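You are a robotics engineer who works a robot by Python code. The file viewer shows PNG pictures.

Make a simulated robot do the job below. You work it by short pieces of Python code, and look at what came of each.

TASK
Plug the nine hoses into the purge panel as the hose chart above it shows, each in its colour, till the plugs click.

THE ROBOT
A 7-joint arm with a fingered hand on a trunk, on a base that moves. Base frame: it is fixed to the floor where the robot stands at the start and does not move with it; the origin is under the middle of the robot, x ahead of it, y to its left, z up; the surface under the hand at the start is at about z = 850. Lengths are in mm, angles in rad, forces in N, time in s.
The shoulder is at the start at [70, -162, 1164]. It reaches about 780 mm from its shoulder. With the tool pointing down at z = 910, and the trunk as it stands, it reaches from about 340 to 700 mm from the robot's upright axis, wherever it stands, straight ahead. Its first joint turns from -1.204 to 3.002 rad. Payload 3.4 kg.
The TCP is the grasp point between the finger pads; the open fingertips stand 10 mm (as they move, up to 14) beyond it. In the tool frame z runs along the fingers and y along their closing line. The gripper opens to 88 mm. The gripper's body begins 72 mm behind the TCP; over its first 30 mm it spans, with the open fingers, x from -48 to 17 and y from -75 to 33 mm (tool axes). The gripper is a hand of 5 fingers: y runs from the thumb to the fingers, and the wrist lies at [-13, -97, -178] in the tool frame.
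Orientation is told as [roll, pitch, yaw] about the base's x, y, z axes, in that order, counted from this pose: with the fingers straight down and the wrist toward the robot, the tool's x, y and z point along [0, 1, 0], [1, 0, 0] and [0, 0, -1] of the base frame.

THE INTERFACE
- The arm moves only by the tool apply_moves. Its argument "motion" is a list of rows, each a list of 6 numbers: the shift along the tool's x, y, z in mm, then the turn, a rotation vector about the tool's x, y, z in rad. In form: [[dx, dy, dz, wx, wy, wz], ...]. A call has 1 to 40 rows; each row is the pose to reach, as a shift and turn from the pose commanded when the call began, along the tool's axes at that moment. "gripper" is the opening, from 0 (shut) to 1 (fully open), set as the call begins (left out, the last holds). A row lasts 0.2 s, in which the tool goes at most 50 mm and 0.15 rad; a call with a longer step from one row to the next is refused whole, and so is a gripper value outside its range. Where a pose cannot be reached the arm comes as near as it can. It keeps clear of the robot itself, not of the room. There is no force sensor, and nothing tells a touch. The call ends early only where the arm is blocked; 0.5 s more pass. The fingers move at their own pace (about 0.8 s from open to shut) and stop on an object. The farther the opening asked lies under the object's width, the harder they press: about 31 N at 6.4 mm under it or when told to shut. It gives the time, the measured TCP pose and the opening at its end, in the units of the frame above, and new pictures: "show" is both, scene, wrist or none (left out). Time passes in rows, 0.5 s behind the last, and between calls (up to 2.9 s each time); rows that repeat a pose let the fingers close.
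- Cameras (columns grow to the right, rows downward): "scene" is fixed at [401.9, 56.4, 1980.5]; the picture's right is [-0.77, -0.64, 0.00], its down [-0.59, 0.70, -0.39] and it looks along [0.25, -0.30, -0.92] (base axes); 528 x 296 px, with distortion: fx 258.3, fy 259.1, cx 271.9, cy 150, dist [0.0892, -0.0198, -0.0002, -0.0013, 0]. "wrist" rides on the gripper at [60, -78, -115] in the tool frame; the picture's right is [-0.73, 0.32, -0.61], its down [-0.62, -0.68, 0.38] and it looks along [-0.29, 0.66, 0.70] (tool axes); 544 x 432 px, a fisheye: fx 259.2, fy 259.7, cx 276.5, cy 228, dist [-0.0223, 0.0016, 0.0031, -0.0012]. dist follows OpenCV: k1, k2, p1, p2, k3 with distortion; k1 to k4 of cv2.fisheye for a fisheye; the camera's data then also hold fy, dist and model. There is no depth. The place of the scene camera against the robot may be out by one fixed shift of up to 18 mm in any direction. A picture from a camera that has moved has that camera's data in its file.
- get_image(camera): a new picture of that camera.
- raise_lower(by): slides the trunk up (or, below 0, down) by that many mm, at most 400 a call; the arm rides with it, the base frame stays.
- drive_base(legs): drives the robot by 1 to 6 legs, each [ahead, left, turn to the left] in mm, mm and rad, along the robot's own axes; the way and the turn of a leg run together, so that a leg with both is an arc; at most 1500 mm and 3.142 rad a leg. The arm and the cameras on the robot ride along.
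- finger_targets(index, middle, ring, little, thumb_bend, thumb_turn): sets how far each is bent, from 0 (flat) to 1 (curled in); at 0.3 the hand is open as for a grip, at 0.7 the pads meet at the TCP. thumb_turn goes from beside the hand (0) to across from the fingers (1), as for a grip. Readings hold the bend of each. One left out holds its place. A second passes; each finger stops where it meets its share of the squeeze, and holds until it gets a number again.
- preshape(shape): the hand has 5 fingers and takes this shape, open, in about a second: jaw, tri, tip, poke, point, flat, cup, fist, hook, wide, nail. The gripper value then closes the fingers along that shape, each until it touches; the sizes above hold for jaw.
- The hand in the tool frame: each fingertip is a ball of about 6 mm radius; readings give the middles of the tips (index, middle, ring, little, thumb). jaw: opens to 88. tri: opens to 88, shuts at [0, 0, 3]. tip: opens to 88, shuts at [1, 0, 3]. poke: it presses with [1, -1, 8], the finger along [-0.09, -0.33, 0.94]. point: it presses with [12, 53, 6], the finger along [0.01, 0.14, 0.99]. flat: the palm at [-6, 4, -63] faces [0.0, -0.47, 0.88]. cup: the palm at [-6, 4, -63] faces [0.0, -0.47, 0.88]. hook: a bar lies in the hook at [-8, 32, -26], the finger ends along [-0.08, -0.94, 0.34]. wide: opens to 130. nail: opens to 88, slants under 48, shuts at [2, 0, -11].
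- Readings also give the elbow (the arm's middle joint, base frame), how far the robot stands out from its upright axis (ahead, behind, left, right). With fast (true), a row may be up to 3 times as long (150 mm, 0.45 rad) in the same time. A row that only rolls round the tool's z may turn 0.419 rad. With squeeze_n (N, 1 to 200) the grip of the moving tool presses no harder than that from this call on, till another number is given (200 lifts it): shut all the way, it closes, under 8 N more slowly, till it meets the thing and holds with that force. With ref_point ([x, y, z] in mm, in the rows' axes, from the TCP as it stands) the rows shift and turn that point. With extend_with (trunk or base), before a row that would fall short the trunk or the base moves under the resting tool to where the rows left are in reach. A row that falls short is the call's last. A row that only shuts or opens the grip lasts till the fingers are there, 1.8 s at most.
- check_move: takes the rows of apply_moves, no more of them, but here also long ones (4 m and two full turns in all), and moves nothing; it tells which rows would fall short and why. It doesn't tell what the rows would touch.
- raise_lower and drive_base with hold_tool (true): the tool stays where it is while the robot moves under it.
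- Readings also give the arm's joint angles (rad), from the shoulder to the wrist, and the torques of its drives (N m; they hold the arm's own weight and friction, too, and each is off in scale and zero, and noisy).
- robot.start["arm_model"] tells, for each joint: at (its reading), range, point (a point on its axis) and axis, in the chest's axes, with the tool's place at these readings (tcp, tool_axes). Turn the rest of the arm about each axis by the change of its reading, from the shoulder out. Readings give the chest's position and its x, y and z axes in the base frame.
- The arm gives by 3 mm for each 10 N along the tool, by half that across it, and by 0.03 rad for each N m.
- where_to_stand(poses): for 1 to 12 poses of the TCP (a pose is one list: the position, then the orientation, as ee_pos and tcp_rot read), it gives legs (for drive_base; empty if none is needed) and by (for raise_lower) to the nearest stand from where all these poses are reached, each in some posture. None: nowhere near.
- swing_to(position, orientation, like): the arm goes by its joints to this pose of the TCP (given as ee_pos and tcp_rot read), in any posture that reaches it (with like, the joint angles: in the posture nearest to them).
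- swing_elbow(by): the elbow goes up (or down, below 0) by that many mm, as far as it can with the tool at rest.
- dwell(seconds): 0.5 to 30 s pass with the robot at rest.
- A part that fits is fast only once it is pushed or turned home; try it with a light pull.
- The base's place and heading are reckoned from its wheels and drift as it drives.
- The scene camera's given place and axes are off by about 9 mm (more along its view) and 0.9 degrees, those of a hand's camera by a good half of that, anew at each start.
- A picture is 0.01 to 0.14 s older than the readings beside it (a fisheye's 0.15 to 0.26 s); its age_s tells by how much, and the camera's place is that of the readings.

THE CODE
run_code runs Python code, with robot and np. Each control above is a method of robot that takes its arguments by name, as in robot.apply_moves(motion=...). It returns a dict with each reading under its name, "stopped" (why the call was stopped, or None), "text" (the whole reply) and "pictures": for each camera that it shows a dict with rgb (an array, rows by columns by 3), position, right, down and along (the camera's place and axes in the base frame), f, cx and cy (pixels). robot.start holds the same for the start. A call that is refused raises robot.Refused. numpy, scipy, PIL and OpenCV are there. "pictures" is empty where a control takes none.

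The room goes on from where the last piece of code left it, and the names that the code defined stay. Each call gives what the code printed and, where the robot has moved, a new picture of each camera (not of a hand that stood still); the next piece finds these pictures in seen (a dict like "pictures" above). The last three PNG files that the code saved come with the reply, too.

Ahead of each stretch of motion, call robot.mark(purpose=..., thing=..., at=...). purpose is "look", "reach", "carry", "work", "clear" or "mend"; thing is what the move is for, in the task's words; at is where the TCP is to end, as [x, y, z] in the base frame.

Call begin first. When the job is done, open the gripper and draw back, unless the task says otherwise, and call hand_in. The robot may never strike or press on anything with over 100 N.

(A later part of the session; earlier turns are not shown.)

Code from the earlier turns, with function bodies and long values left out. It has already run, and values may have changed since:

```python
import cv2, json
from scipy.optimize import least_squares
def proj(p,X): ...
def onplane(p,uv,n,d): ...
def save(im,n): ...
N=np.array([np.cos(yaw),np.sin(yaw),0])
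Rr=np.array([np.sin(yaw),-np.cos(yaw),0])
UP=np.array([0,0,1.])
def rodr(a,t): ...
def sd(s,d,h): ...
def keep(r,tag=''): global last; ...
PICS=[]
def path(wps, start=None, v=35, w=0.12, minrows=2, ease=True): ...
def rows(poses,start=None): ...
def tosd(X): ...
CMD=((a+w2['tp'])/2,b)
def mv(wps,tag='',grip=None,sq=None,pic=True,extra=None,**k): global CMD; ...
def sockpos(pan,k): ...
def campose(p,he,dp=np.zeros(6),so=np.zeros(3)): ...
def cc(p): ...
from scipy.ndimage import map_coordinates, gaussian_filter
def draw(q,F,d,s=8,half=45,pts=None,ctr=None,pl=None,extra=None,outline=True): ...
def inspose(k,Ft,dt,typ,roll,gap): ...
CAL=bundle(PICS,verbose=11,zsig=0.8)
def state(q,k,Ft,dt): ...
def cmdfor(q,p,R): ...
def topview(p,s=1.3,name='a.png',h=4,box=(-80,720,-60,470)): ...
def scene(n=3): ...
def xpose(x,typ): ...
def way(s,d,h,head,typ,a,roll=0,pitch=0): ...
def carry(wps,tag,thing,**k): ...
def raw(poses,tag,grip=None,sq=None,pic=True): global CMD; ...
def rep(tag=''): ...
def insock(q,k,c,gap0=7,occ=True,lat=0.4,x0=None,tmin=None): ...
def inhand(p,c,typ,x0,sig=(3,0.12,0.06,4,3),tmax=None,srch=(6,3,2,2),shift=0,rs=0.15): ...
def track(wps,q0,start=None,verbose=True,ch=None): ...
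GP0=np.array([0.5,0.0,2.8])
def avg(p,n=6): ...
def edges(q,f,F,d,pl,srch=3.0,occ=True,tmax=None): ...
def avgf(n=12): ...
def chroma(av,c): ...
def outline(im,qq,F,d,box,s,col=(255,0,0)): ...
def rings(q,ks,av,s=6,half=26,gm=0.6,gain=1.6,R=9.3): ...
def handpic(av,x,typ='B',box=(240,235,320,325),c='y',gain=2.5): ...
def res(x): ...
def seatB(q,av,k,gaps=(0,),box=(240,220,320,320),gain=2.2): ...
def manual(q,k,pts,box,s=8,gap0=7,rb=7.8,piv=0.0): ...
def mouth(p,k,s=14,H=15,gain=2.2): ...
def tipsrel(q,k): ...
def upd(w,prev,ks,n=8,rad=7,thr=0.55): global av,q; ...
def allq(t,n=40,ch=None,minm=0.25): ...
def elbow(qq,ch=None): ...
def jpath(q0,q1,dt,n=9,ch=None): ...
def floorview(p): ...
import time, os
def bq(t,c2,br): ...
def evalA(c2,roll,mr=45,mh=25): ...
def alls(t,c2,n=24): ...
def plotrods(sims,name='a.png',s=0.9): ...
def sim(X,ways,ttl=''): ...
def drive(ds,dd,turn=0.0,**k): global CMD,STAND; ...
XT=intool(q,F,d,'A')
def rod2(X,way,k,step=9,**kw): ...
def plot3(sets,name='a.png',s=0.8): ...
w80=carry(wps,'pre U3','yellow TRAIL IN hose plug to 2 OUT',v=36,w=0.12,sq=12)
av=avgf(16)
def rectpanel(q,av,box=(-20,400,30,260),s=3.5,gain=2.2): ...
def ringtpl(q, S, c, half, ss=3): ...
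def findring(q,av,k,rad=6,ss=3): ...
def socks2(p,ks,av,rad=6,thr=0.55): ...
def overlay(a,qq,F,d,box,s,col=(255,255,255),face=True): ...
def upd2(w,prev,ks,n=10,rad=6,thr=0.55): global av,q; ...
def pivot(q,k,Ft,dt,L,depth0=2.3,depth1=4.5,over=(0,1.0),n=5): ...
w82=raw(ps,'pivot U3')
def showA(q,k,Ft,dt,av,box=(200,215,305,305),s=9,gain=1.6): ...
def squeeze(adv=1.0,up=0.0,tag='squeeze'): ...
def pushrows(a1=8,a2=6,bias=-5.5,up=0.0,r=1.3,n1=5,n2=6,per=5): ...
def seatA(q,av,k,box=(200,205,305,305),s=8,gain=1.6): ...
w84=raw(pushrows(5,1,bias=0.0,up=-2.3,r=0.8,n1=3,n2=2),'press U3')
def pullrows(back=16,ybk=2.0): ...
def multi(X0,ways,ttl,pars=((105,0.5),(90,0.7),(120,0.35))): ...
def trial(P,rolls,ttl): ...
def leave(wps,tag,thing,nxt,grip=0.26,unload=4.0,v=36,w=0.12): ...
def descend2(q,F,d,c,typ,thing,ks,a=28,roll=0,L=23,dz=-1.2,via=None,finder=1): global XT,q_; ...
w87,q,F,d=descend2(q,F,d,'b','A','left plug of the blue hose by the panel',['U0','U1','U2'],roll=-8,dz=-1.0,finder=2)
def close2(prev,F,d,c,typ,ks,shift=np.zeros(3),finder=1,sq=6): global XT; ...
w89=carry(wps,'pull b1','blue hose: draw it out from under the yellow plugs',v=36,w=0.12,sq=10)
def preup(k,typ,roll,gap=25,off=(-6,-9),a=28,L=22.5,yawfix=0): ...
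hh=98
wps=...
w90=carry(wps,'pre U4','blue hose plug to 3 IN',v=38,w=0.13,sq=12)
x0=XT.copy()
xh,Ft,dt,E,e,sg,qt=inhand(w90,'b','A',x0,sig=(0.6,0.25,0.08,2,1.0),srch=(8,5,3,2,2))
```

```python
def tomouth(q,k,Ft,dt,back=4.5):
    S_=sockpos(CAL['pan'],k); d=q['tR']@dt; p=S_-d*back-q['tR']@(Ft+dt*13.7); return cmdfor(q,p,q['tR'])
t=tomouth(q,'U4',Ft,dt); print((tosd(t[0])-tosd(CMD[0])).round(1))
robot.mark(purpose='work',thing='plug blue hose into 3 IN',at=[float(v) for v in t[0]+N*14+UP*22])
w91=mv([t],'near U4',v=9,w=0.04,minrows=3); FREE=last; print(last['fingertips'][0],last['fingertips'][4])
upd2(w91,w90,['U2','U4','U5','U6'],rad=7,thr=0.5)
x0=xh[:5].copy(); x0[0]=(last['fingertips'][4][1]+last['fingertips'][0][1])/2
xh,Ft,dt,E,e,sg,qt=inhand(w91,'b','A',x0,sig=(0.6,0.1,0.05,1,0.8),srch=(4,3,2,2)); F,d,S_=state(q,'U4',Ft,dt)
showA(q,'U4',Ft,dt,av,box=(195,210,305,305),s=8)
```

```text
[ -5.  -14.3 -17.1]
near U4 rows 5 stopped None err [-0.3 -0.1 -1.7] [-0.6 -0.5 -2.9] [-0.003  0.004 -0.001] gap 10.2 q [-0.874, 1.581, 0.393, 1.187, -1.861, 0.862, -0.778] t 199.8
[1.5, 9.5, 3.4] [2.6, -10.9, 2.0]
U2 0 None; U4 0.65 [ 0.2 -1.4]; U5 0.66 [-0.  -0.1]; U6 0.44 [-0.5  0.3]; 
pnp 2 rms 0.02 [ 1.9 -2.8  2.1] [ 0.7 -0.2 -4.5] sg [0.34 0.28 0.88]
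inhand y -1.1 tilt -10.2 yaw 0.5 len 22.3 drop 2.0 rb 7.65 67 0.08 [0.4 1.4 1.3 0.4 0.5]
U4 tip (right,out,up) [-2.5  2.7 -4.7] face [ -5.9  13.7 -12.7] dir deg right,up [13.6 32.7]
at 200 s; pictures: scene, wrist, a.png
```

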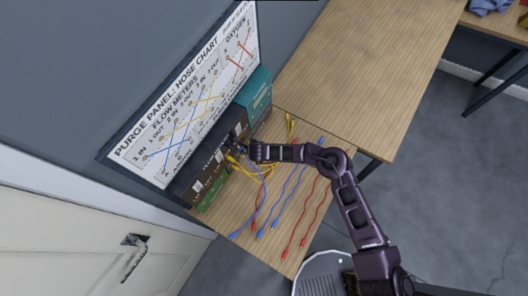

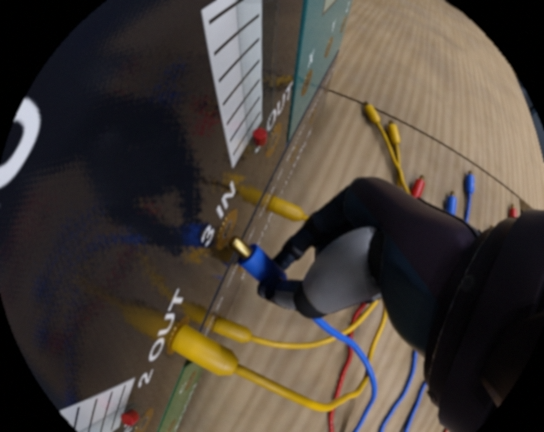

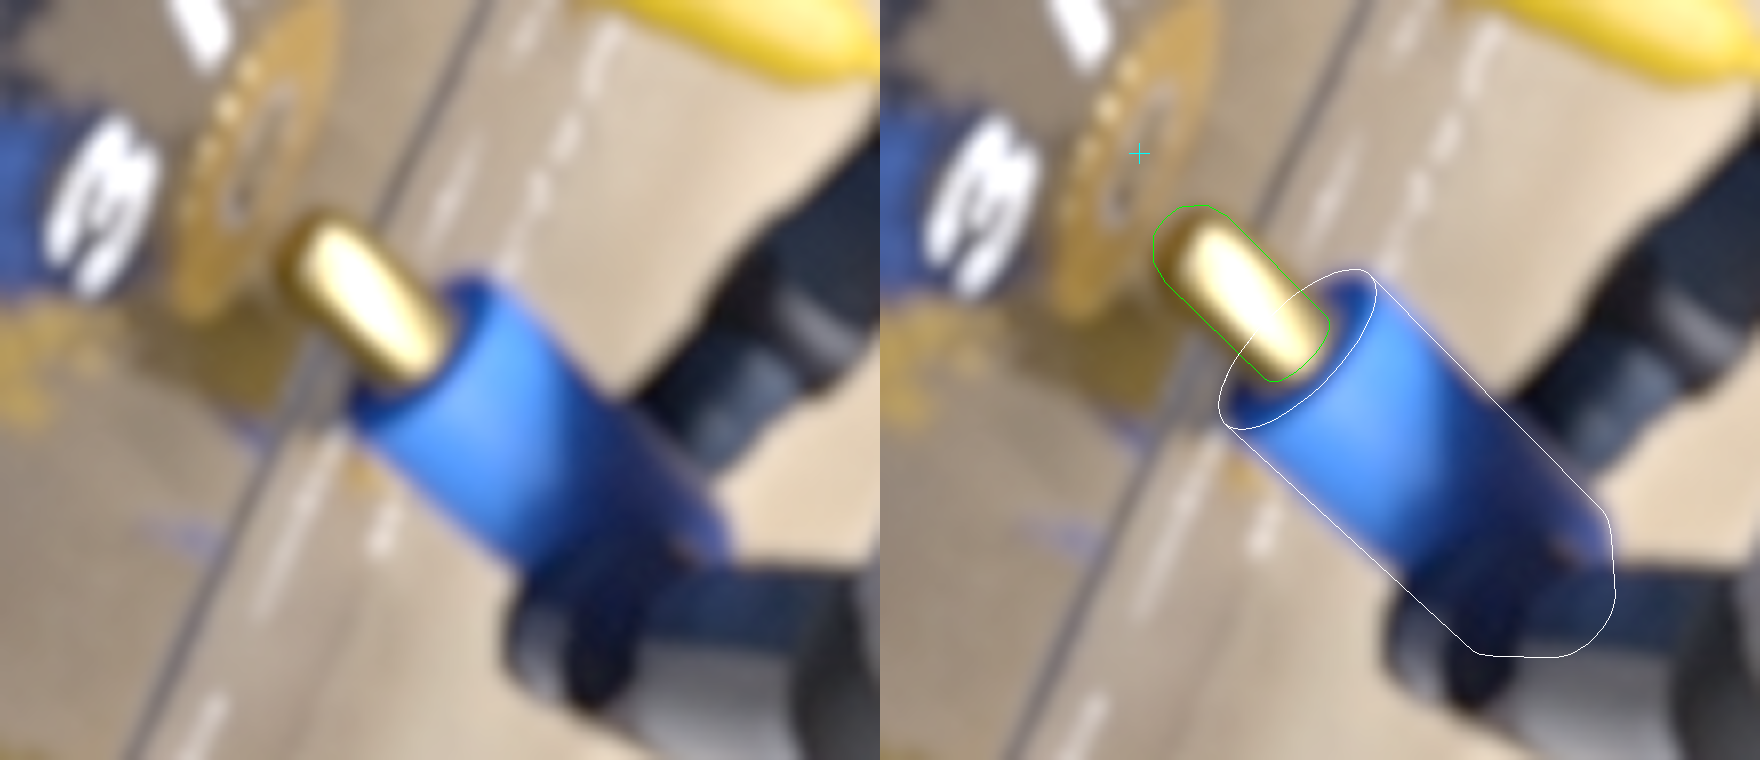

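```python
HM=np.zeros((432,544),np.uint8)
cv2.fillPoly(HM,[np.array([(272,245),(300,205),(350,172),(390,175),(480,215),(544,200),(544,432),(425,432),(420,345),(375,305),(320,335),(255,320),(248,295)],np.int32)],1)
yy,xx=np.mgrid[:432,:544]; HM|=(np.hypot(xx-276,yy-228)>272).astype(np.uint8); HM[:2]=HM[-2:]=1; HM[:,:2]=HM[:,-2:]=1
cand=[p for p in PICS if 'dp' in p and len([k for k in p.get('obs',{}) if k[0] in 'UL'])>=5 and p['stand']>0]
print([(p['tag']) for p in cand])
SB=(-30,550,0,290); RS=3.0
gs,gh=np.meshgrid(np.arange(int((SB[1]-SB[0])*RS))/RS+SB[0],SB[3]-np.arange(int((SB[3]-SB[2])*RS))/RS)
def mosaic(d0):
    X=sd(0,d0,0)+gs[...,None]*Rr+gh[...,None]*UP; Ws=[]; Is=[]
    for p in cand:
        qq=cc(p); U=proj(qq,X.reshape(-1,3)).reshape(gs.shape+(2,)).astype(np.float32)
        I=cv2.remap(p['rgb'],U[...,0],U[...,1],cv2.INTER_CUBIC); m=cv2.remap(1-HM,U[...,0],U[...,1],cv2.INTER_NEAREST,borderValue=0)
        a=np.gradient(U,axis=1)*RS; b=np.gradient(U,axis=0)*RS; det=np.abs(a[...,0]*b[...,1]-a[...,1]*b[...,0]); mx=np.sqrt((a**2).sum(-1)+(b**2).sum(-1))
        front=((X-qq['position'])@qq['along'])>0
        Ws.append(np.nan_to_num(det/mx*m*front).astype(np.float32)); Is.append(I)
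    return np.array(Ws),np.array(Is)
Ws,Is=mosaic(-1.0); best=Ws.argmax(0); Mo=np.take_along_axis(Is,best[None,...,None],0)[0]
save(np.clip(Mo*1.4,0,255).astype(np.uint8),'a.png')
```

```text
['drive', 'ap2', 'lift', 'pre L5', 'regrip2 L5', 'regrip3 L5', 'regrip3 L5', 'close2 L5', 'near L4', 'pre y2', 'pre L3', 'pre L3', 'near L3', 'ease', 'enter L3', 'retreat', 'pre y3', 'down', 'close', 'pre y3b', 'down', 'close', 'close', 'open ft', 'shift y3', 'narrow', 'pre L5', 'near L5', 'push L5', 'loosen', 'pinch L5', 'push L5', 'pull L5', 'release L5', 'pre y3L', 'down', 'close']
at 200 s; pictures: a.png
```

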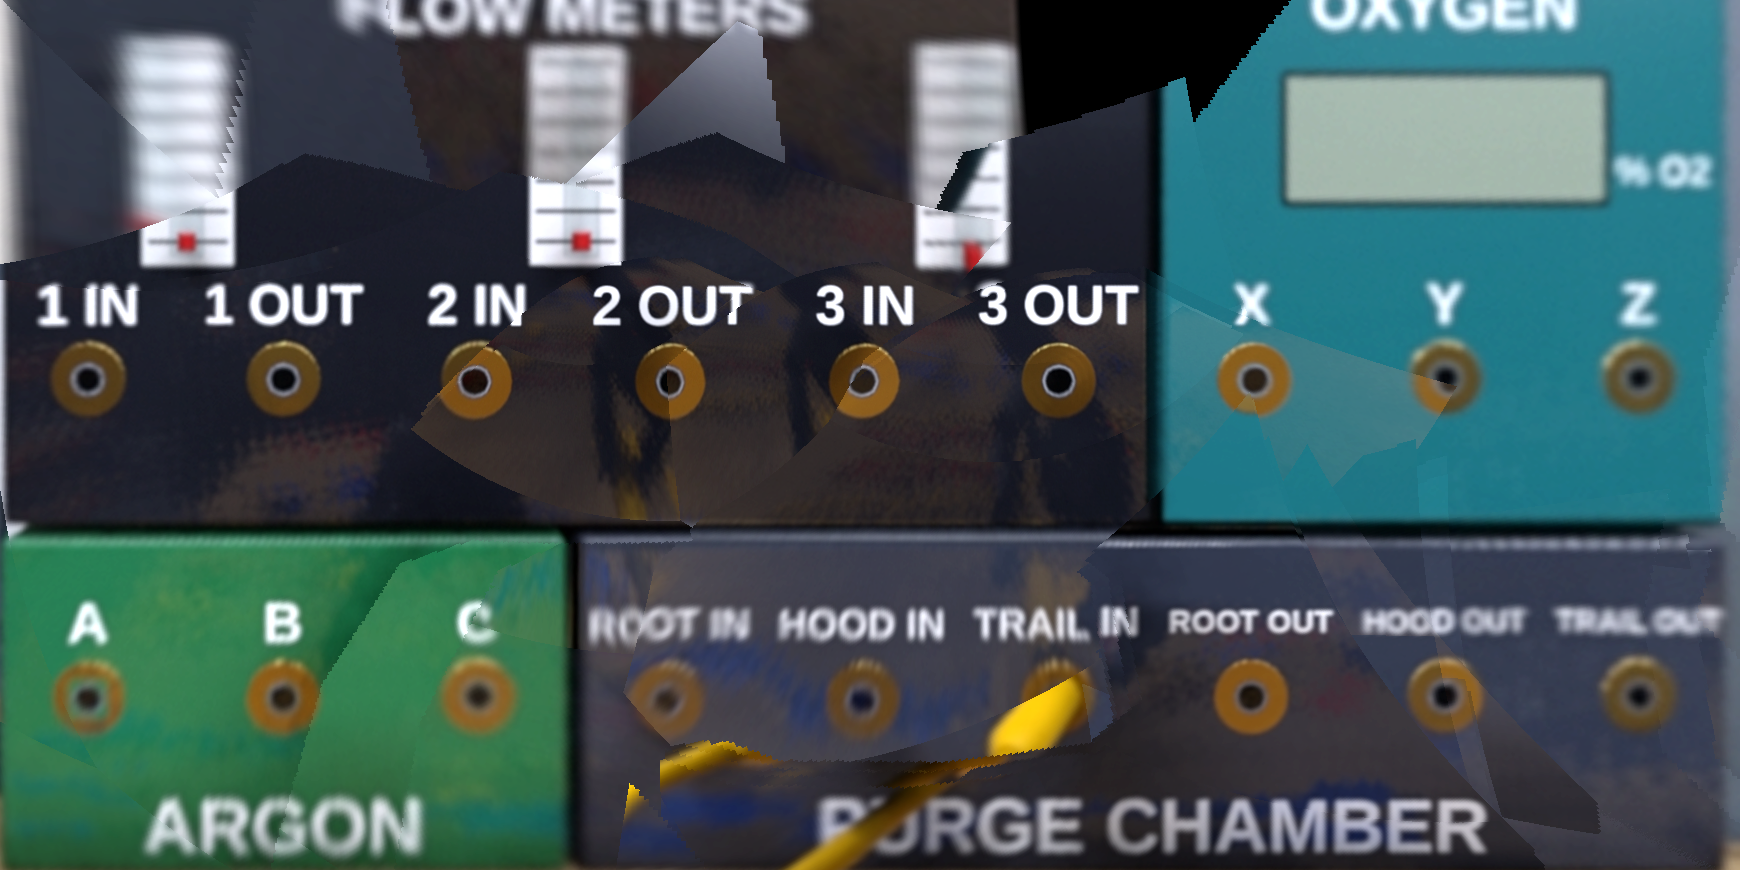

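```python
FB={}
for n_,a,b in (('1IN',-20,18),('1OUT',36,93),('2IN',110,148),('2OUT',165,223),('3IN',239,278),('3OUT',293,352),('X',377,398),('Y',441,462),('Z',506,526)): FB['t'+n_]=(a,b,178.5,198)
for n_,a,b in (('A',-10,10),('B',54,74),('C',118,139),('RI',164,223),('HI',227,288),('TI',292,352),('RO',356,418),('HO',421,482),('TO',485,543)): FB['t'+n_]=(a,b,72,93)
for n_,a,b in (('ARG',15,72),('ON',71,116),('PUR',238,296),('GE',295,335),('CHA',335,392),('MBER',391,471)): FB['t'+n_]=(a,b,2,28)
for i,s_ in enumerate((32.6,161.7,290.8)):
    FB['tm%dl'%i]=(s_-22,s_-9,197.5,215); FB['tm%dr'%i]=(s_+9,s_+22,197.5,215); FB['tm%dtl'%i]=(s_-22,s_-9,262,280); FB['tm%dtr'%i]=(s_+9,s_+22,262,280)
FB['tdl']=(391,410,216,235); FB['tdr']=(495,512,216,232); FB['tdtl']=(391,410,253,272); FB['tdtr']=(495,513,253,272)
def white(I): return np.minimum(np.minimum(I[...,0],I[...,1]),I[...,2]).astype(np.float32)
FEAT={}
for n_,(a,b,c,e) in FB.items():
    i0,i1=int((a-SB[0])*RS),int((b-SB[0])*RS); j0,j1=int((SB[3]-e)*RS),int((SB[3]-c)*RS)
    sat=(Is[:,j0:j1,i0:i1,:2].mean(-1)-Is[:,j0:j1,i0:i1,2]>75).mean((1,2))
    sc_=Ws[:,j0:j1,i0:i1].min((1,2))*(sat<0.01); v=sc_.argmax()
    if sc_[v]<0.45: print('skip',n_,round(float(sc_[v]),2)); continue
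    FEAT[n_]=dict(T=white(Is[v,j0:j1,i0:i1]),X=sd(SB[0]+(i0+i1-1)/2/RS,-1.0,SB[3]-(j0+j1-1)/2/RS),res=float(sc_[v]),view=v,ray=None)
    r_=FEAT[n_]['X']-cc(cand[v])['position']; FEAT[n_]['ray']=r_/np.linalg.norm(r_)
def findfeat(q,W,n_,rad=4,ss=2):
    f=FEAT[n_]; T=f['T']; hh,ww=T.shape; X=f['X']
    if (X-q['position'])@q['along']<10: return None,0
    cs=proj(q,np.array([X+Rr*a*ww/2/RS+UP*b*hh/2/RS for a in(-1,1) for b in(-1,1)])); c=proj(q,X)[0]
    if not(0<c[0]<543 and 0<c[1]<431) or HM[int(c[1]),int(c[0])]: return None,0
    ex=np.ceil(np.abs(cs-c).max(0)).astype(int)+1
    if ex.max()>110: return None,0
    U,V=np.meshgrid(c[0]+np.arange(-ex[0]*ss,ex[0]*ss+1)/ss,c[1]+np.arange(-ex[1]*ss,ex[1]*ss+1)/ss); P=onplane(q,np.c_[U.ravel(),V.ravel()],N,N@X)-X
    a=((P@Rr)*RS+(ww-1)/2).reshape(U.shape).astype(np.float32); b=((-P[:,2])*RS+(hh-1)/2).reshape(U.shape).astype(np.float32)
    ins=((a>0)&(a<ww-1)&(b>0)&(b<hh-1)); vis=map_coordinates(1-HM,[V,U],order=0,cval=0)>0
    if ins.sum()<60*ss*ss or (ins&vis).sum()<0.6*ins.sum(): return None,0
    t=cv2.GaussianBlur(cv2.remap(T,a,b,cv2.INTER_LINEAR,borderMode=cv2.BORDER_REPLICATE),(0,0),0.55*ss)
    U,V=np.meshgrid(c[0]+np.arange(-(ex[0]+rad)*ss,(ex[0]+rad)*ss+1)/ss,c[1]+np.arange(-(ex[1]+rad)*ss,(ex[1]+rad)*ss+1)/ss); I=map_coordinates(W,[V,U],order=1,mode='nearest').astype(np.float32)
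    m=np.nan_to_num(cv2.matchTemplate(I,t,cv2.TM_CCOEFF_NORMED,mask=(ins&vis).astype(np.float32)),nan=0,posinf=0,neginf=0); j,i=np.unravel_index(m.argmax(),m.shape)
    if min(i,j)==0 or max(i,j)==m.shape[0]-1: return None,0
    nb=m[j-1:j+2,i-1:i+2].astype(float); gx=(nb[1,2]-nb[1,0])/2; gy=(nb[2,1]-nb[0,1])/2; H_=np.array([[nb[1,2]+nb[1,0]-2*nb[1,1],(nb[2,2]+nb[0,0]-nb[0,2]-nb[2,0])/4],[0,nb[2,1]+nb[0,1]-2*nb[1,1]]]); H_[1,0]=H_[0,1]
    dl=np.clip(-np.linalg.solve(H_-1e-6*np.eye(2),[gx,gy]),-1,1)
    return c+(np.array([i,j])+dl)/ss-rad,float(m[j,i])
t0=time.time(); views=[p for p in PICS if 'dp' in p and len([k for k in p.get('obs',{}) if k[0] in 'UL'])>=3 and p['stand']>0]; OBS=[]
for vi,p in enumerate(views):
    qq=cc(p); W=white(p['rgb'])
    for n_ in FEAT:
        uv,s_=findfeat(qq,W,n_,rad=5)
        if uv is not None and s_>0.85: OBS.append((vi,n_,uv,s_))
print(len(views),len(OBS),time.time()-t0)
for n_,f in FEAT.items():
    o=[a for a in OBS if a[1]==n_]
    if len(o)<2: print(n_,'few'); continue
    qs=[cc(views[a[0]]) for a in o]; U=np.array([a[2] for a in o])
    fn=lambda x:np.r_[np.concatenate([proj(qq,f['X']+Rr*x[0]-N*x[1]+UP*x[2])[0]-u for qq,u in zip(qs,U)])/0.3,x/[1,1.5,1]]
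    r=least_squares(fn,np.zeros(3),loss='soft_l1'); f['off']=r.x; print(n_,len(o),round(f['res'],1),r.x.round(1),round(float(np.median(np.abs(r.fun[:-3])))*0.3,2),end=' | ')
```

```text
skip tPUR 0.4
skip tm0l 0.26
skip tm0tl 0.24
skip tm0tr 0.26
skip tm1tl 0.45
skip tm1tr 0.43
skip tm2tl 0.35
skip tm2tr 0.0
73 571 28.55826210975647
t1IN 20 0.9 [0.1 0.8 0.3] 0.17 | t1OUT 24 1.0 [0.2 0.8 0.2] 0.18 | t2IN 22 1.2 [-0.1  0.9  0.2] 0.16 | t2OUT 13 0.9 [-0.3  0.9  0.2] 0.13 | t3IN 10 0.7 [-0.2  0.9  0.9] 0.27 | t3OUT 5 0.7 [ 0.1  0.8 -0.2] 0.05 | tX 12 0.7 [-0.2  0.6 -0.1] 0.12 | tY 11 0.6 [-0.2  0.6 -0.1] 0.09 | tZ 8 0.5 [-0.4  0.9 -0.2] 0.03 | tA 25 0.7 [0.5 0.6 0.6] 0.09 | tB 34 0.8 [0.2 0.7 0.6] 0.08 | tC 38 0.6 [-0.4  0.7  0.2] 0.1 | tRI 30 0.5 [-0.6  0.8  0.2] 0.11 | tHI 28 0.7 [0.4 0.8 1.2] 0.12 | tTI 25 0.7 [-0.2  0.6  1. ] 0.11 | tRO 41 0.8 [ 0.1  0.6 -0.1] 0.09 | tHO 27 0.6 [-0.2  0.6  0. ] 0.18 | tTO 23 0.5 [-0.4  0.5 -0. ] 0.16 | tARG 25 0.5 [-0.3  0.6  0.2] 0.1 | tON 22 0.5 [-0.4  0.7  0.3] 0.13 | tGE 19 0.7 [0.3 0.4 0.3] 0.14 | tCHA 23 0.8 [0.2 0.5 0.4] 0.11 | tMBER 26 0.6 [-0.3  0.5  0.3] 0.15 | tm0r 4 1.0 [ 0.   0.7 -0.1] 0.11 | tm1l 13 1.1 [-0.2  0.9 -0.1] 0.17 | tm1r 11 1.0 [-0.2  0.9 -0. ] 0.17 | tm2l 5 0.8 [-0.1  0.7  0.4] 0.07 | tm2r 6 0.7 [ 0.3  0.9 -0.3] 0.13 | tdl 5 0.6 [-0.1  0.6 -0.2] 0.13 | tdr 7 0.5 [-0.3  0.5 -0. ] 0.03 | tdtl 2 0.6 [ 0.   0.3 -0. ] 0.07 | tdtr 7 0.5 [-0.5  0.1  0. ] 0.08 |
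at 200 s; pictures: none, as the robot has not moved
```

```python
for f in FEAT.values():
    if 'off' in f: f['X']=f['X']+Rr*f['off'][0]-N*f['off'][1]+UP*f['off'][2]; f['off0']=f.pop('off')
FILLED={'L3':'y','L4':'y','L5':'y','U3':'y'}
def pnp2(p,O,ps=3.0,rs=0.01):
    X=np.array([o[1] for o in O]); U=np.array([o[2] for o in O]); Wg=np.array([o[3] for o in O])[:,None]; so=CAL['so'].get(p['stand'],np.zeros(3))
    f=lambda d:np.r_[d/[ps,ps,ps,rs,rs,rs],((proj(campose(p,CAL['he'],d,so),X)-U)/Wg).ravel()]
    r=least_squares(f,p.get('dp',np.zeros(6)),x_scale=[1,1,1,.003,.003,.003],loss='cauchy',f_scale=2); p['dp']=r.x
    res=np.linalg.norm(r.fun[6:].reshape(-1,2)*Wg,axis=1); C=np.linalg.inv(r.jac.T@r.jac)[:3,:3]
    return res,np.sqrt([Rr@C@Rr,N@C@N,C[2,2]])
def loc(p,prev=None,n=8,rad=9,skip=(),verbose=True,fresh=True):
    global q,av
    if fresh: av=avgf(n); p['rgb']=av.round().astype(np.uint8); p['tips']=np.array(last['fingertips'])
    else: av=p['rgb'].astype(float)
    if prev is not None: p['dp']=prev['dp'].copy()
    W=white(av); sg=None; O=[]
    for it,rd in enumerate((rad,3)):
        qq=cc(p); O=[]
        for n_ in FEAT:
            uv,s_=findfeat(qq,W,n_,rad=rd)
            if uv is not None and s_>0.8: O.append((n_,FEAT[n_]['X'],uv,0.28 if s_>0.9 else 0.45))
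        if it==1 or len(O)<4:
            for k in [r_+str(i) for r_ in 'UL' for i in range(9)]:
                if k in FILLED or k in skip: continue
                S=sockpos(CAL['pan'],k)
                if (S-qq['position'])@qq['along']<10 or np.linalg.norm(S-qq['position'])>380: continue
                th=np.linspace(0,6.28,9); rg=proj(qq,S+13*(np.outer(np.cos(th),Rr)+np.outer(np.sin(th),UP))).round().astype(int)
                if rg.min()<0 or rg[:,0].max()>543 or rg[:,1].max()>431 or HM[rg[:,1],rg[:,0]].any(): continue
                uv,s_=findring(qq,av,k,rd)
                if uv is not None and s_>0.62: O.append((k,S,uv,0.22 if s_>0.8 else 0.4))
        if O: res,sg=pnp2(p,O)
    q=cc(p); q['tips']=p['tips']; p['O']=O
    if verbose: print('loc',len(O),' '.join(o[0]+('!' if r_>0.8 else '') for o,r_ in zip(O,res)) if O else '','med',round(float(np.median(res)),2) if O else None,'sg',None if sg is None else sg.round(2),'err',(tosd(q['tp'])-tosd(p['cmd'][0])).round(1) if 'cmd' in p else '')
    return q
t0=time.time()
for w_ in (w82,w84,w90):
    old=tosd(cc(w_)['tp']); w2=dict(w_); qq=loc(w2,fresh=False); print(w_['tag'],(tosd(qq['tp'])-old).round(1))
print(time.time()-t0)
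loc(w91); F,d,S_=state(q,'U4',Ft,dt)
```

```text
loc 14 t1OUT t2IN t2OUT t3IN tX tC tARG tON tm1l tm1r tm2l tm2r tdl! U2 med 0.3 sg [0.08 0.08 0.17] err [ 3.4 -0.7  0.9]
pivot U3 [-0.1  0.   0.5]
loc 5 t2IN tARG tm1l tm1r tm2l med 0.12 sg [0.1  0.14 0.24] err [5.8 6.5 0.7]
press U3 [-0.8 -0.6 -0.8]
loc 15 t2IN t2OUT t3IN tX tY tC tON tm1l tm1r tm2l tm2r tdl U2 U4 U5 med 0.12 sg [0.07 0.07 0.12] err [ 3.8 -1.3  0.4]
pre U4 [-0. -0. -0.]
5.766626834869385
loc 12 t2OUT t3IN tX tY tC tON tm1r tm2l tm2r tdl! U4 U5 med 0.21 sg [0.08 0.12 0.14] err [ 3.5 -1.1 -1. ]
U4 tip (right,out,up) [-2.3  2.4 -5.1] face [ -5.7  13.4 -13.1] dir deg right,up [13.8 32.7]
at 200 s; pictures: none, as the robot has not moved
```

```python
def pivot(q,k,Ft,dt,L,depth0=2.3,depth1=4.5,over=(0,0.5),low=0.4):
    S_=sockpos(CAL['pan'],k); d=q['tR']@dt; Lp=13.7; T=q['tp']+q['tR']@(Ft+dt*Lp); P0_=T-d*(L+Lp); c0,R0=CMD[0].copy(),CMD[1].copy(); out=[]
    latd=d-N*(d@N); th=np.arcsin(np.linalg.norm(latd)); M=S_-(latd/max(np.linalg.norm(latd),1e-6))*low*min(1,th/0.4)
    o=max(-(T-S_)@N,0); T1=M-d*(min(o,1.5)/(d@N)); T2=M+d*(depth0/(d@N))
    out+=[(c0+T1-T,R0),(c0+T2-T,R0)]
    d1=N-(Rr*over[0]+UP*over[1])/(L+Lp); d1/=np.linalg.norm(d1); n=int(np.clip(np.ceil(np.degrees(th)/5.5),2,7))
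    for i in range(1,n+1):
        u=i/n; di=d*(1-u)+d1*u; di/=np.linalg.norm(di); dep=depth0+(depth1-depth0)*u
        Ti=(M*(1-u)+S_*u)+di*(dep/(di@N)); out.append((c0+(Ti-di*(L+Lp))-P0_,R0))
    return out
ps=pivot(q,'U4',Ft,dt,22.3); print([ (tosd(a)-tosd(CMD[0])).round(1).tolist() for a,b in ps])
w92=raw(ps,'pivot U4'); rep()
loc(w92,w91); tipsrel(q,'U4')
ym=(last['fingertips'][4][1]+last['fingertips'][0][1])/2
xh,Ft,dt,E,e,sg,qt=inhand(w92,'b','A',[ym,np.radians(24),0.03,22,1.5],sig=(0.6,0.15,0.08,2,1.5),srch=(8,4,2,2)); F,d,S_=state(q,'U4',Ft,dt)
showA(q,'U4',Ft,dt,av,box=(195,210,305,305),s=8)
```

```text
[[1.8, -1.2, 3.8], [2.9, -5.0, 6.6], [3.9, -3.4, 9.0], [5.0, -1.9, 11.7], [6.2, -0.7, 14.6], [7.4, 0.1, 17.5], [8.7, 0.6, 20.5], [9.9, 0.7, 23.5], [11.0, 0.5, 26.2]]
pivot U4 rows 9 stopped None err s,d,h [ 0.8  0.7 -0.9] [ 1.5 -0.2 -1.5] gap 10.2 t 202.0
     idx [1.5, 9.5, 3.4] thumb [2.6, -10.9, 2.0] F push,right,up [4.6 4.  2.6]
loc 11 t2OUT t3IN tX tY tON tm1l tm1r tm2l tm2r! tdl U5 med 0.26 sg [0.09 0.11 0.19] err [ 4.4 -0.7 -1.2]
index [11.2 31.5 -2.7] thumb [-6.7 31.8  7.2] centre [ 2.6 33.   1.2]
inhand y -1.0 tilt -10.4 yaw 2.3 len 22.0 drop 2.3 rb 7.72 68 0.17 [0.5 1.7 1.6 0.5 0.7]
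U4 tip (right,out,up) [10.6  3.4 20.1] face [ 6.8 14.4 12.3] dir deg right,up [15.4 32.1]
at 202 s; pictures: scene, wrist, a.png
```

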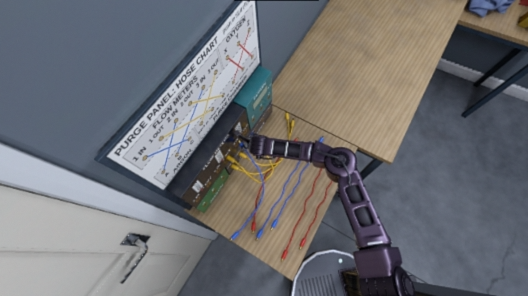

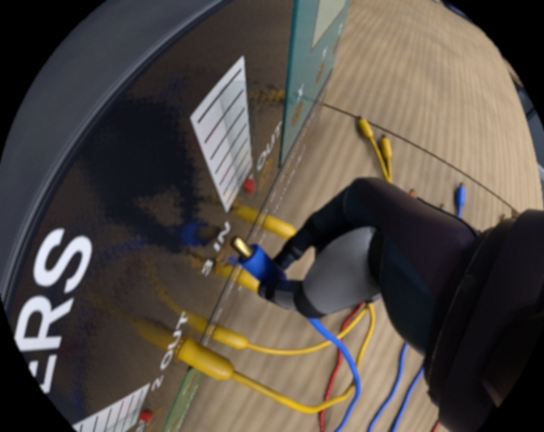

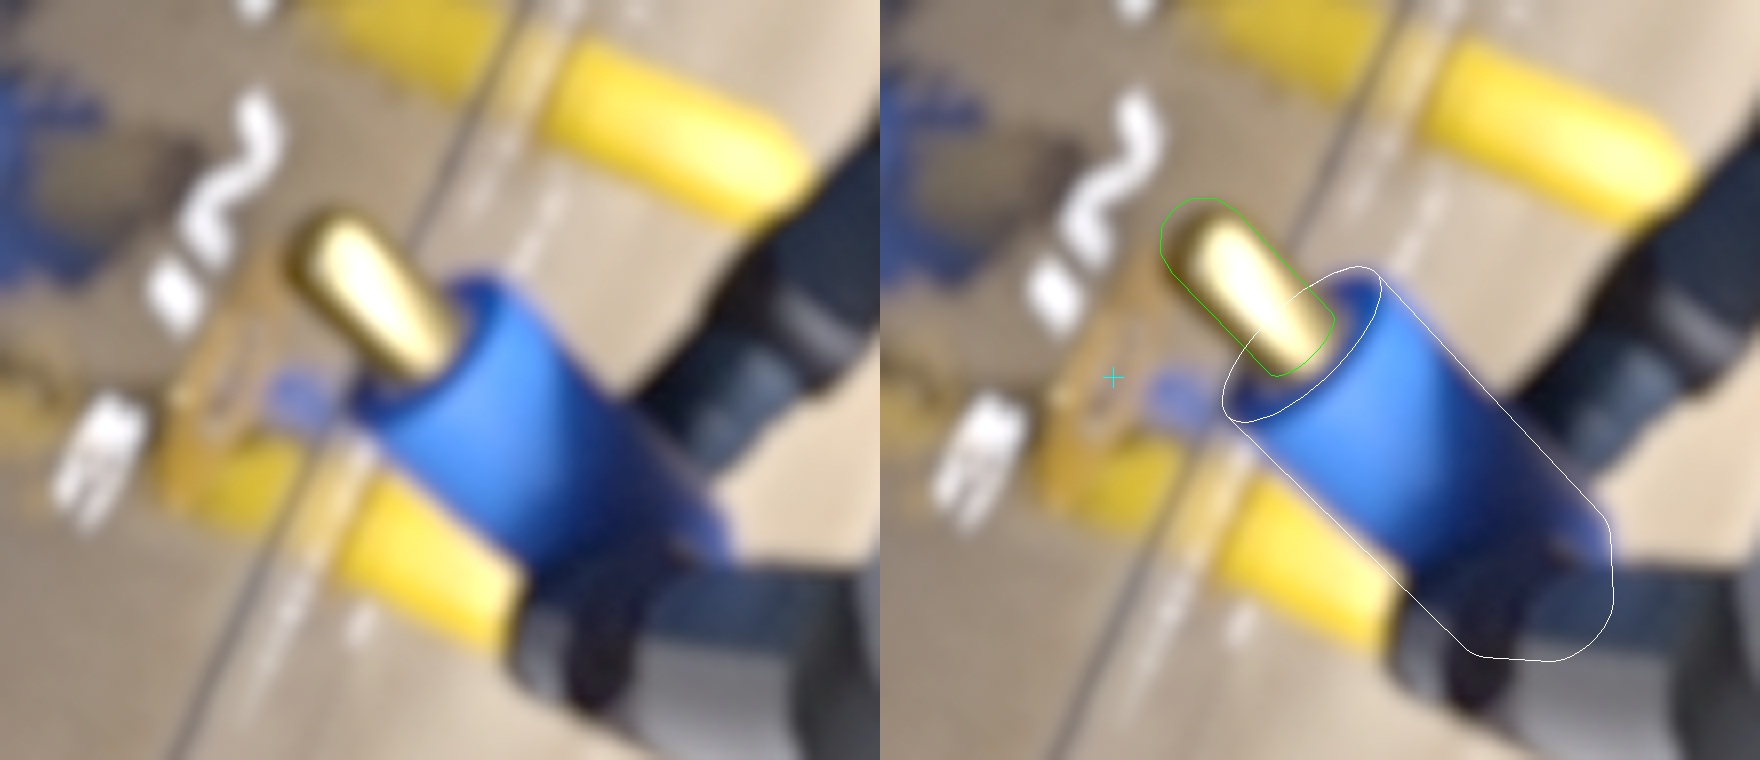

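```python
xh=np.array([-1.0,np.radians(-10.3),np.radians(1.4),22.2,2.1]); Ft,dt=xpose(xh,'A'); q91=cc(w91)
F,d,S_=state(q91,'U4',Ft,dt); T=F+d*13.7; c91=w91['cmd'][0]; R0=CMD[1]
robot.mark(purpose='mend',thing='blue plug: set its tip into 3 IN again',at=[float(v) for v in c91])
at=lambda t:(c91+(S_+d*t)-T,R0)
ps=[(CMD[0]*0.6+at(-6)[0]*0.4-N*2,R0),(CMD[0]*0.2+at(-6)[0]*0.8-N*1,R0),at(-5),at(-2.5),at(0.5),(at(3)[0]+N*0.8,R0),(at(4)[0]+N*1.8,R0)]
w93=raw(ps,'hook U4'); rep()
loc(w93,w91); tipsrel(q,'U4')
ym=(last['fingertips'][4][1]+last['fingertips'][0][1])/2
x0=xh.copy(); x0[0]=ym
xh,Ft,dt,E,e,sg,qt=inhand(w93,'b','A',x0,sig=(0.6,0.1,0.08,2,1.0),srch=(5,3,2,2)); F,d,S_=state(q,'U4',Ft,dt)
showA(q,'U4',Ft,dt,av,box=(195,210,305,305),s=8)
```

```text
U4 tip (right,out,up) [-1.8  2.4 -5.4] face [ -5.3  13.4 -13.3] dir deg right,up [14.6 32.4]
hook U4 rows 7 stopped None err s,d,h [ 0.5  0.6 -1.9] [ 0.6  1.4 -1.5] gap 10.3 t 203.7
     idx [1.5, 9.5, 3.4] thumb [2.6, -10.9, 2.0] F push,right,up [8.  0.3 4.6]
loc 8 t2OUT t3IN tX tON tm1r tm2l tm2r tdl! med 0.31 sg [0.1  0.15 0.18] err [ 3.2  0.6 -0.3]
index [  1.8  24.7 -20.2] thumb [-16.1  25.  -10.2] centre [ -6.8  26.2 -16.2]
inhand y -1.0 tilt -12.5 yaw -0.4 len 22.2 drop 2.0 rb 7.70 65 0.16 [0.4 1.4 1.3 0.5 0.6]
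U4 tip (right,out,up) [ 0.3 -2.6  4.7] face [-3.   8.  -3.8] dir deg right,up [13.7 34.6]
at 204 s; pictures: scene, wrist, a.png
```

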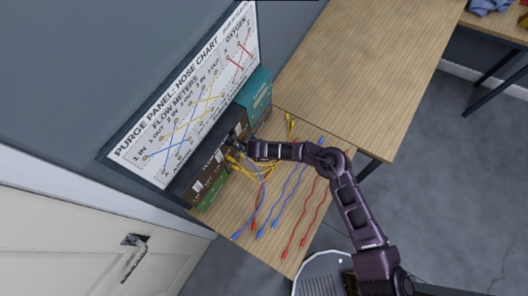

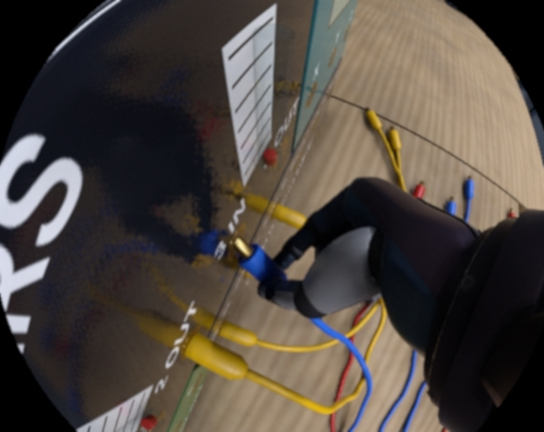

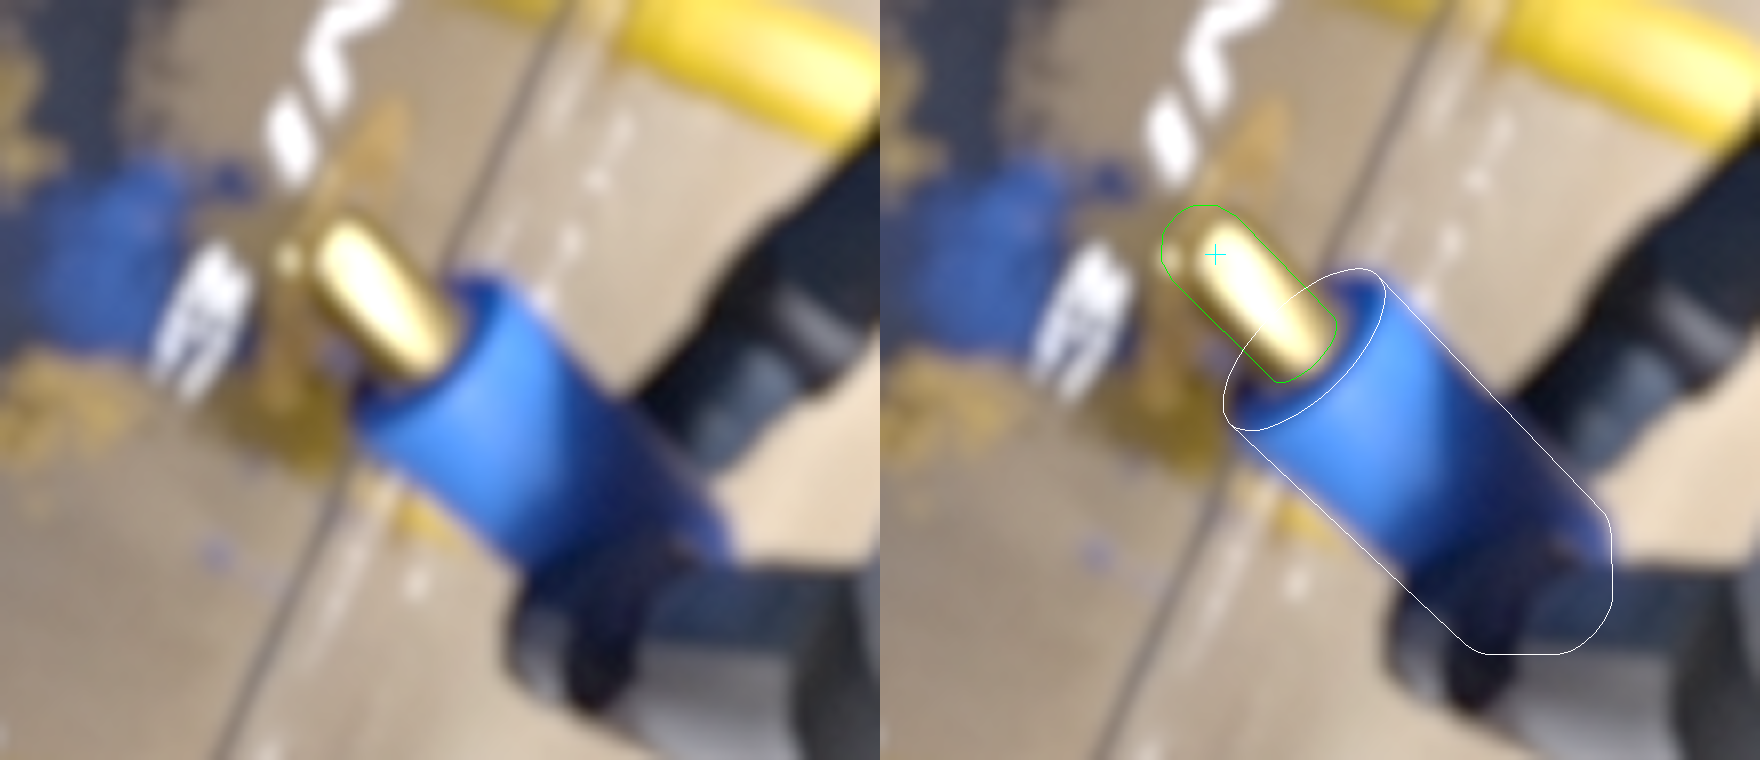

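```python
def arcrows(q,k,Ft,dt,L,gain=3.2,extra=0.8,n=8,over=(0,0.5)):
    S_=sockpos(CAL['pan'],k); d=q['tR']@dt; Pn=q['tp']+q['tR']@Ft-d*L; v=Pn-S_; r0=np.linalg.norm(v); u0=v/r0
    u1=-N+(Rr*over[0]+UP*over[1])/r0; u1/=np.linalg.norm(u1); c0,R0=CMD[0].copy(),CMD[1].copy(); out=[]
    for i in range(1,n+1):
        u=i/n; ui=u0*(1-u)+u1*u; ui/=np.linalg.norm(ui); out.append((c0+S_+ui*(r0-gain*u**1.5-extra*np.sin(np.pi*u))-Pn,R0))
    print('r0',round(r0,1),[(tosd(a)-tosd(c0)).round(1).tolist() for a,b in out[1::2]]); return out
robot.mark(purpose='work',thing='plug blue hose into 3 IN',at=[float(v) for v in CMD[0]+N*6+UP*17])
w94=raw(arcrows(q,'U4',Ft,dt,22.2,gain=2.0),'arc U4'); rep()
loc(w94,w93); tipsrel(q,'U4')
ym=(last['fingertips'][4][1]+last['fingertips'][0][1])/2
xh,Ft,dt,E,e,sg,qt=inhand(w94,'b','A',[ym,np.radians(24),0.03,22,1.5],sig=(0.6,0.15,0.08,2,1.5),srch=(8,4,2,2)); F,d,S_=state(q,'U4',Ft,dt)
showA(q,'U4',Ft,dt,av,box=(195,210,305,305),s=8)
```

```text
r0 31.4 [[2.0, 2.0, 4.2], [4.1, 3.5, 8.8], [6.3, 4.3, 13.4], [8.3, 4.5, 17.7]]
arc U4 rows 8 stopped None err s,d,h [1.3 1.3 0.3] [1.1 1.2 0.3] gap 9.3 t 205.8
     idx [1.5, 9.5, 3.4] thumb [1.4, -10.6, 2.1] F push,right,up [5.8 2.9 1.8]
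loc 7 t2OUT t3IN tX tm1r tm2l tm2r tdl! med 0.25 sg [0.09 0.19 0.26] err [ 4.5 -0.1  0.6]
index [11.5 28.6 -1.7] thumb [-6.4 29.8  7.5] centre [ 2.8 30.   2.2]
inhand y -1.3 tilt 26.6 yaw 0.4 len 21.1 drop 2.9 rb 7.65 72 0.07 [0.5 2.6 1.7 0.2 0.8]
U4 tip (right,out,up) [ 0.1 -5.1  1. ] face [0.3 8.9 0.6] dir deg right,up [-0.6  1.5]
at 206 s; pictures: scene, wrist, a.png
```

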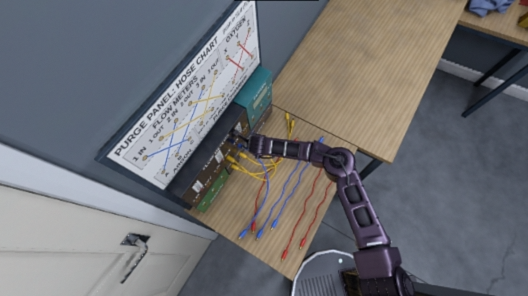

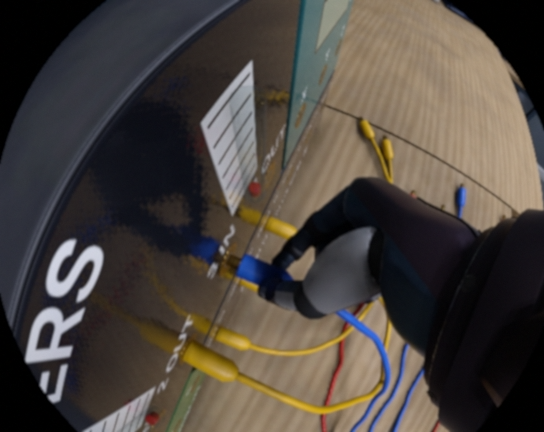

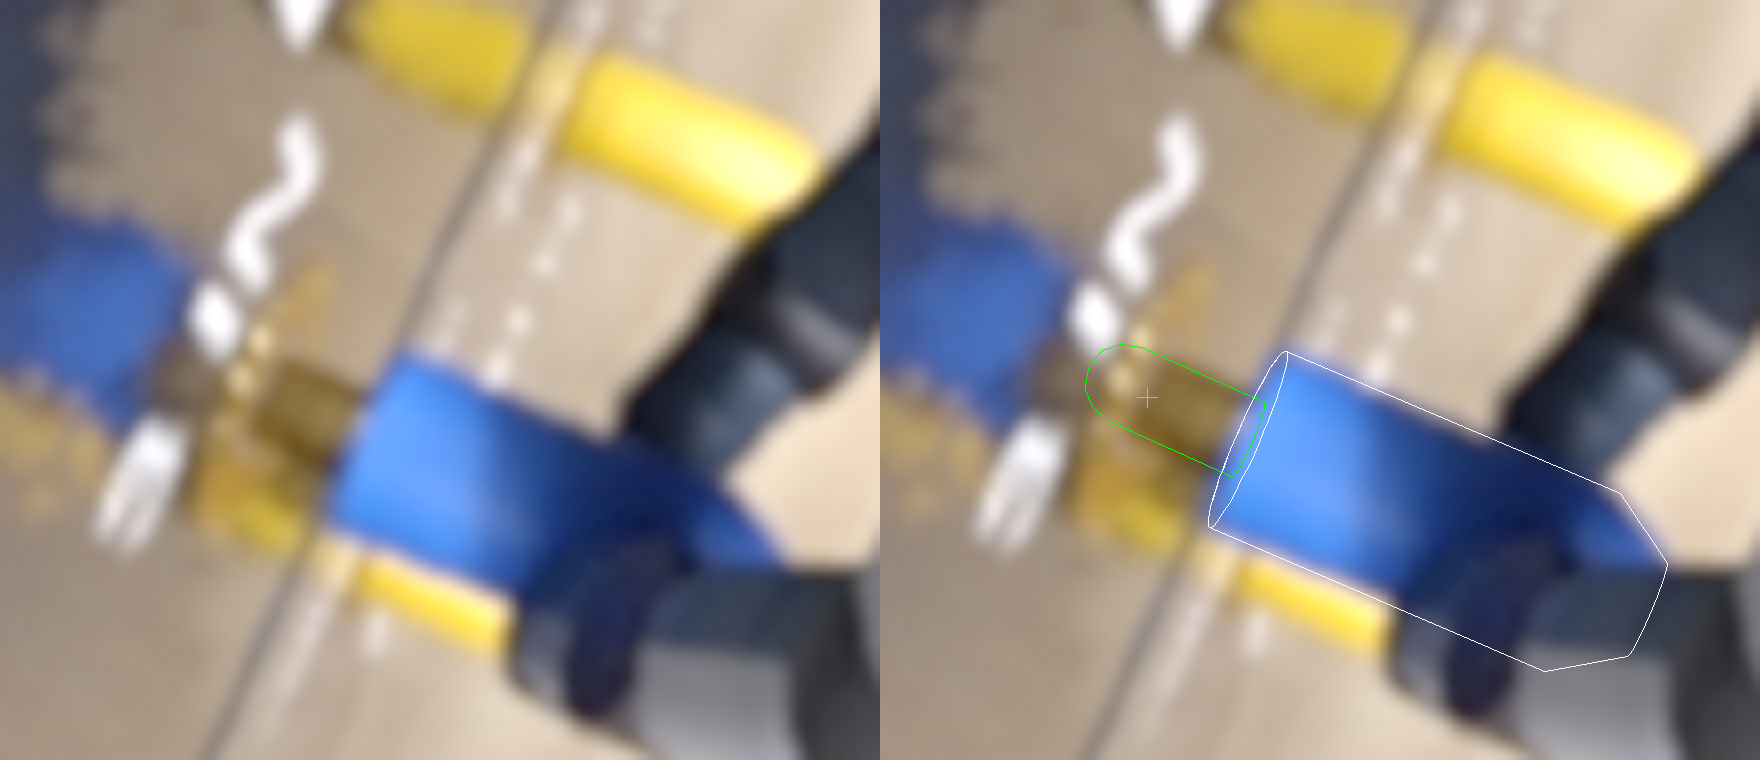

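```python
squeeze(0.8,-0.3)
w95=raw(pushrows(8.5,8,bias=-5.2,up=-0.6,n1=5,n2=6),'push U4'); rep()
loc(w95,w94); tipsrel(q,'U4')
def sockfit(q,k,c,gap0=1):
    x,im=insock(q,k,c,gap0=gap0); return x
sockfit(q,'U4','b',1); seatA(q,av,'U4')
```

```text
squeeze rows 4 stopped None err s,d,h [0.1 0.6 0.4] None gap 6.2 t 207.2
     idx [1.5, 9.5, 3.4] thumb [1.8, -8.2, 2.4] F push,right,up [7.5 3.3 2.2]
push U4 rows 11 stopped None err s,d,h [2.1 6.5 1.2] [2.7 7.4 0.5] gap 7.6 t 209.7
     idx [0.0, 12.0, 2.7] thumb [0.4, -4.7, 1.3] F push,right,up [22.5 -0.8  4.6]
loc 5 t2OUT tm1r tm2l! tm2r tdtl med 0.3 sg [0.13 0.28 0.25] err [6.3 5.7 1.9]
index [10.7 18.8 -0. ] thumb [-4.  19.4  7.9] centre [-0.3 18.5  4.8]
U4 gap 0.6 deg right,up [-1.9  1.6] lat [0.7 0.1 7.7] 57 0.07
at 210 s; pictures: scene, wrist, a.png
```

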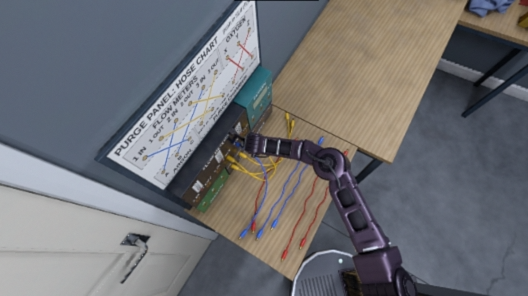

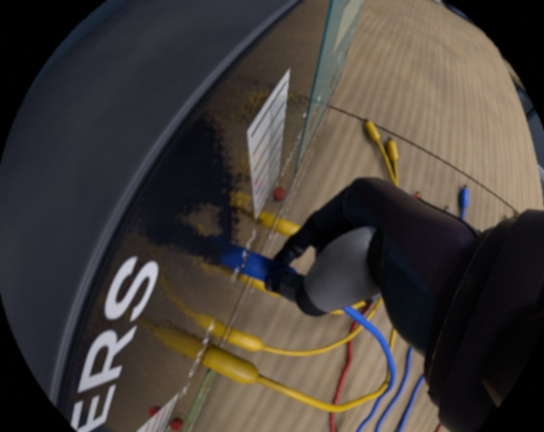

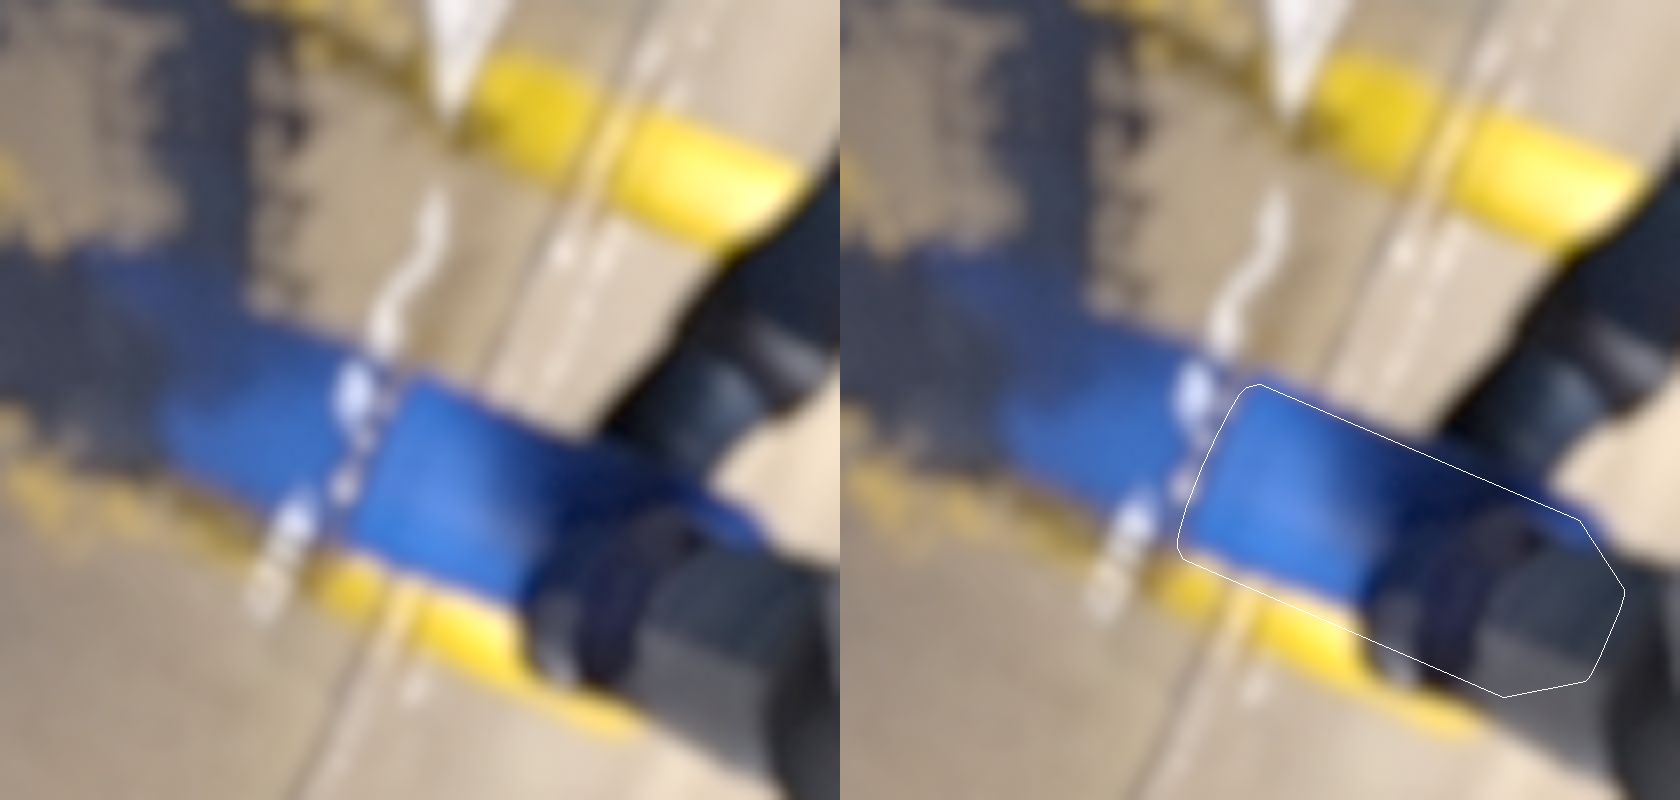

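```python
w96=raw(pullrows(14.5,1.0),'pull U4'); rep()
loc(w96,w95); tipsrel(q,'U4'); sockfit(q,'U4','b',0.5); seatA(q,av,'U4')
save(topview(scene(),1.6,box=(-100,620,-40,470)),'b.png')
```

```text
pull U4 rows 3 stopped None err s,d,h [-1.8 -3.5 -0.3] [-1.1 -3.4 -1.1] gap 7.7 t 210.7
     idx [0.0, 12.0, 2.7] thumb [4.8, -4.8, 1.2] F push,right,up [-3.3  2.8  1.3]
loc 7 t2OUT t3IN tX! tm1r tm2l! tm2r tdtl med 0.29 sg [0.12 0.22 0.26] err [ 2.6 -4.6  0.9]
index [ 7.9 22.8 -1.4] thumb [-6.2 19.8  8.5] centre [-3.1 22.7  3.4]
U4 gap 0.4 deg right,up [2.6 3.6] lat [-0.2  0.   7.8] 55 0.08
at 211 s; pictures: scene, wrist, a.png, b.png
```

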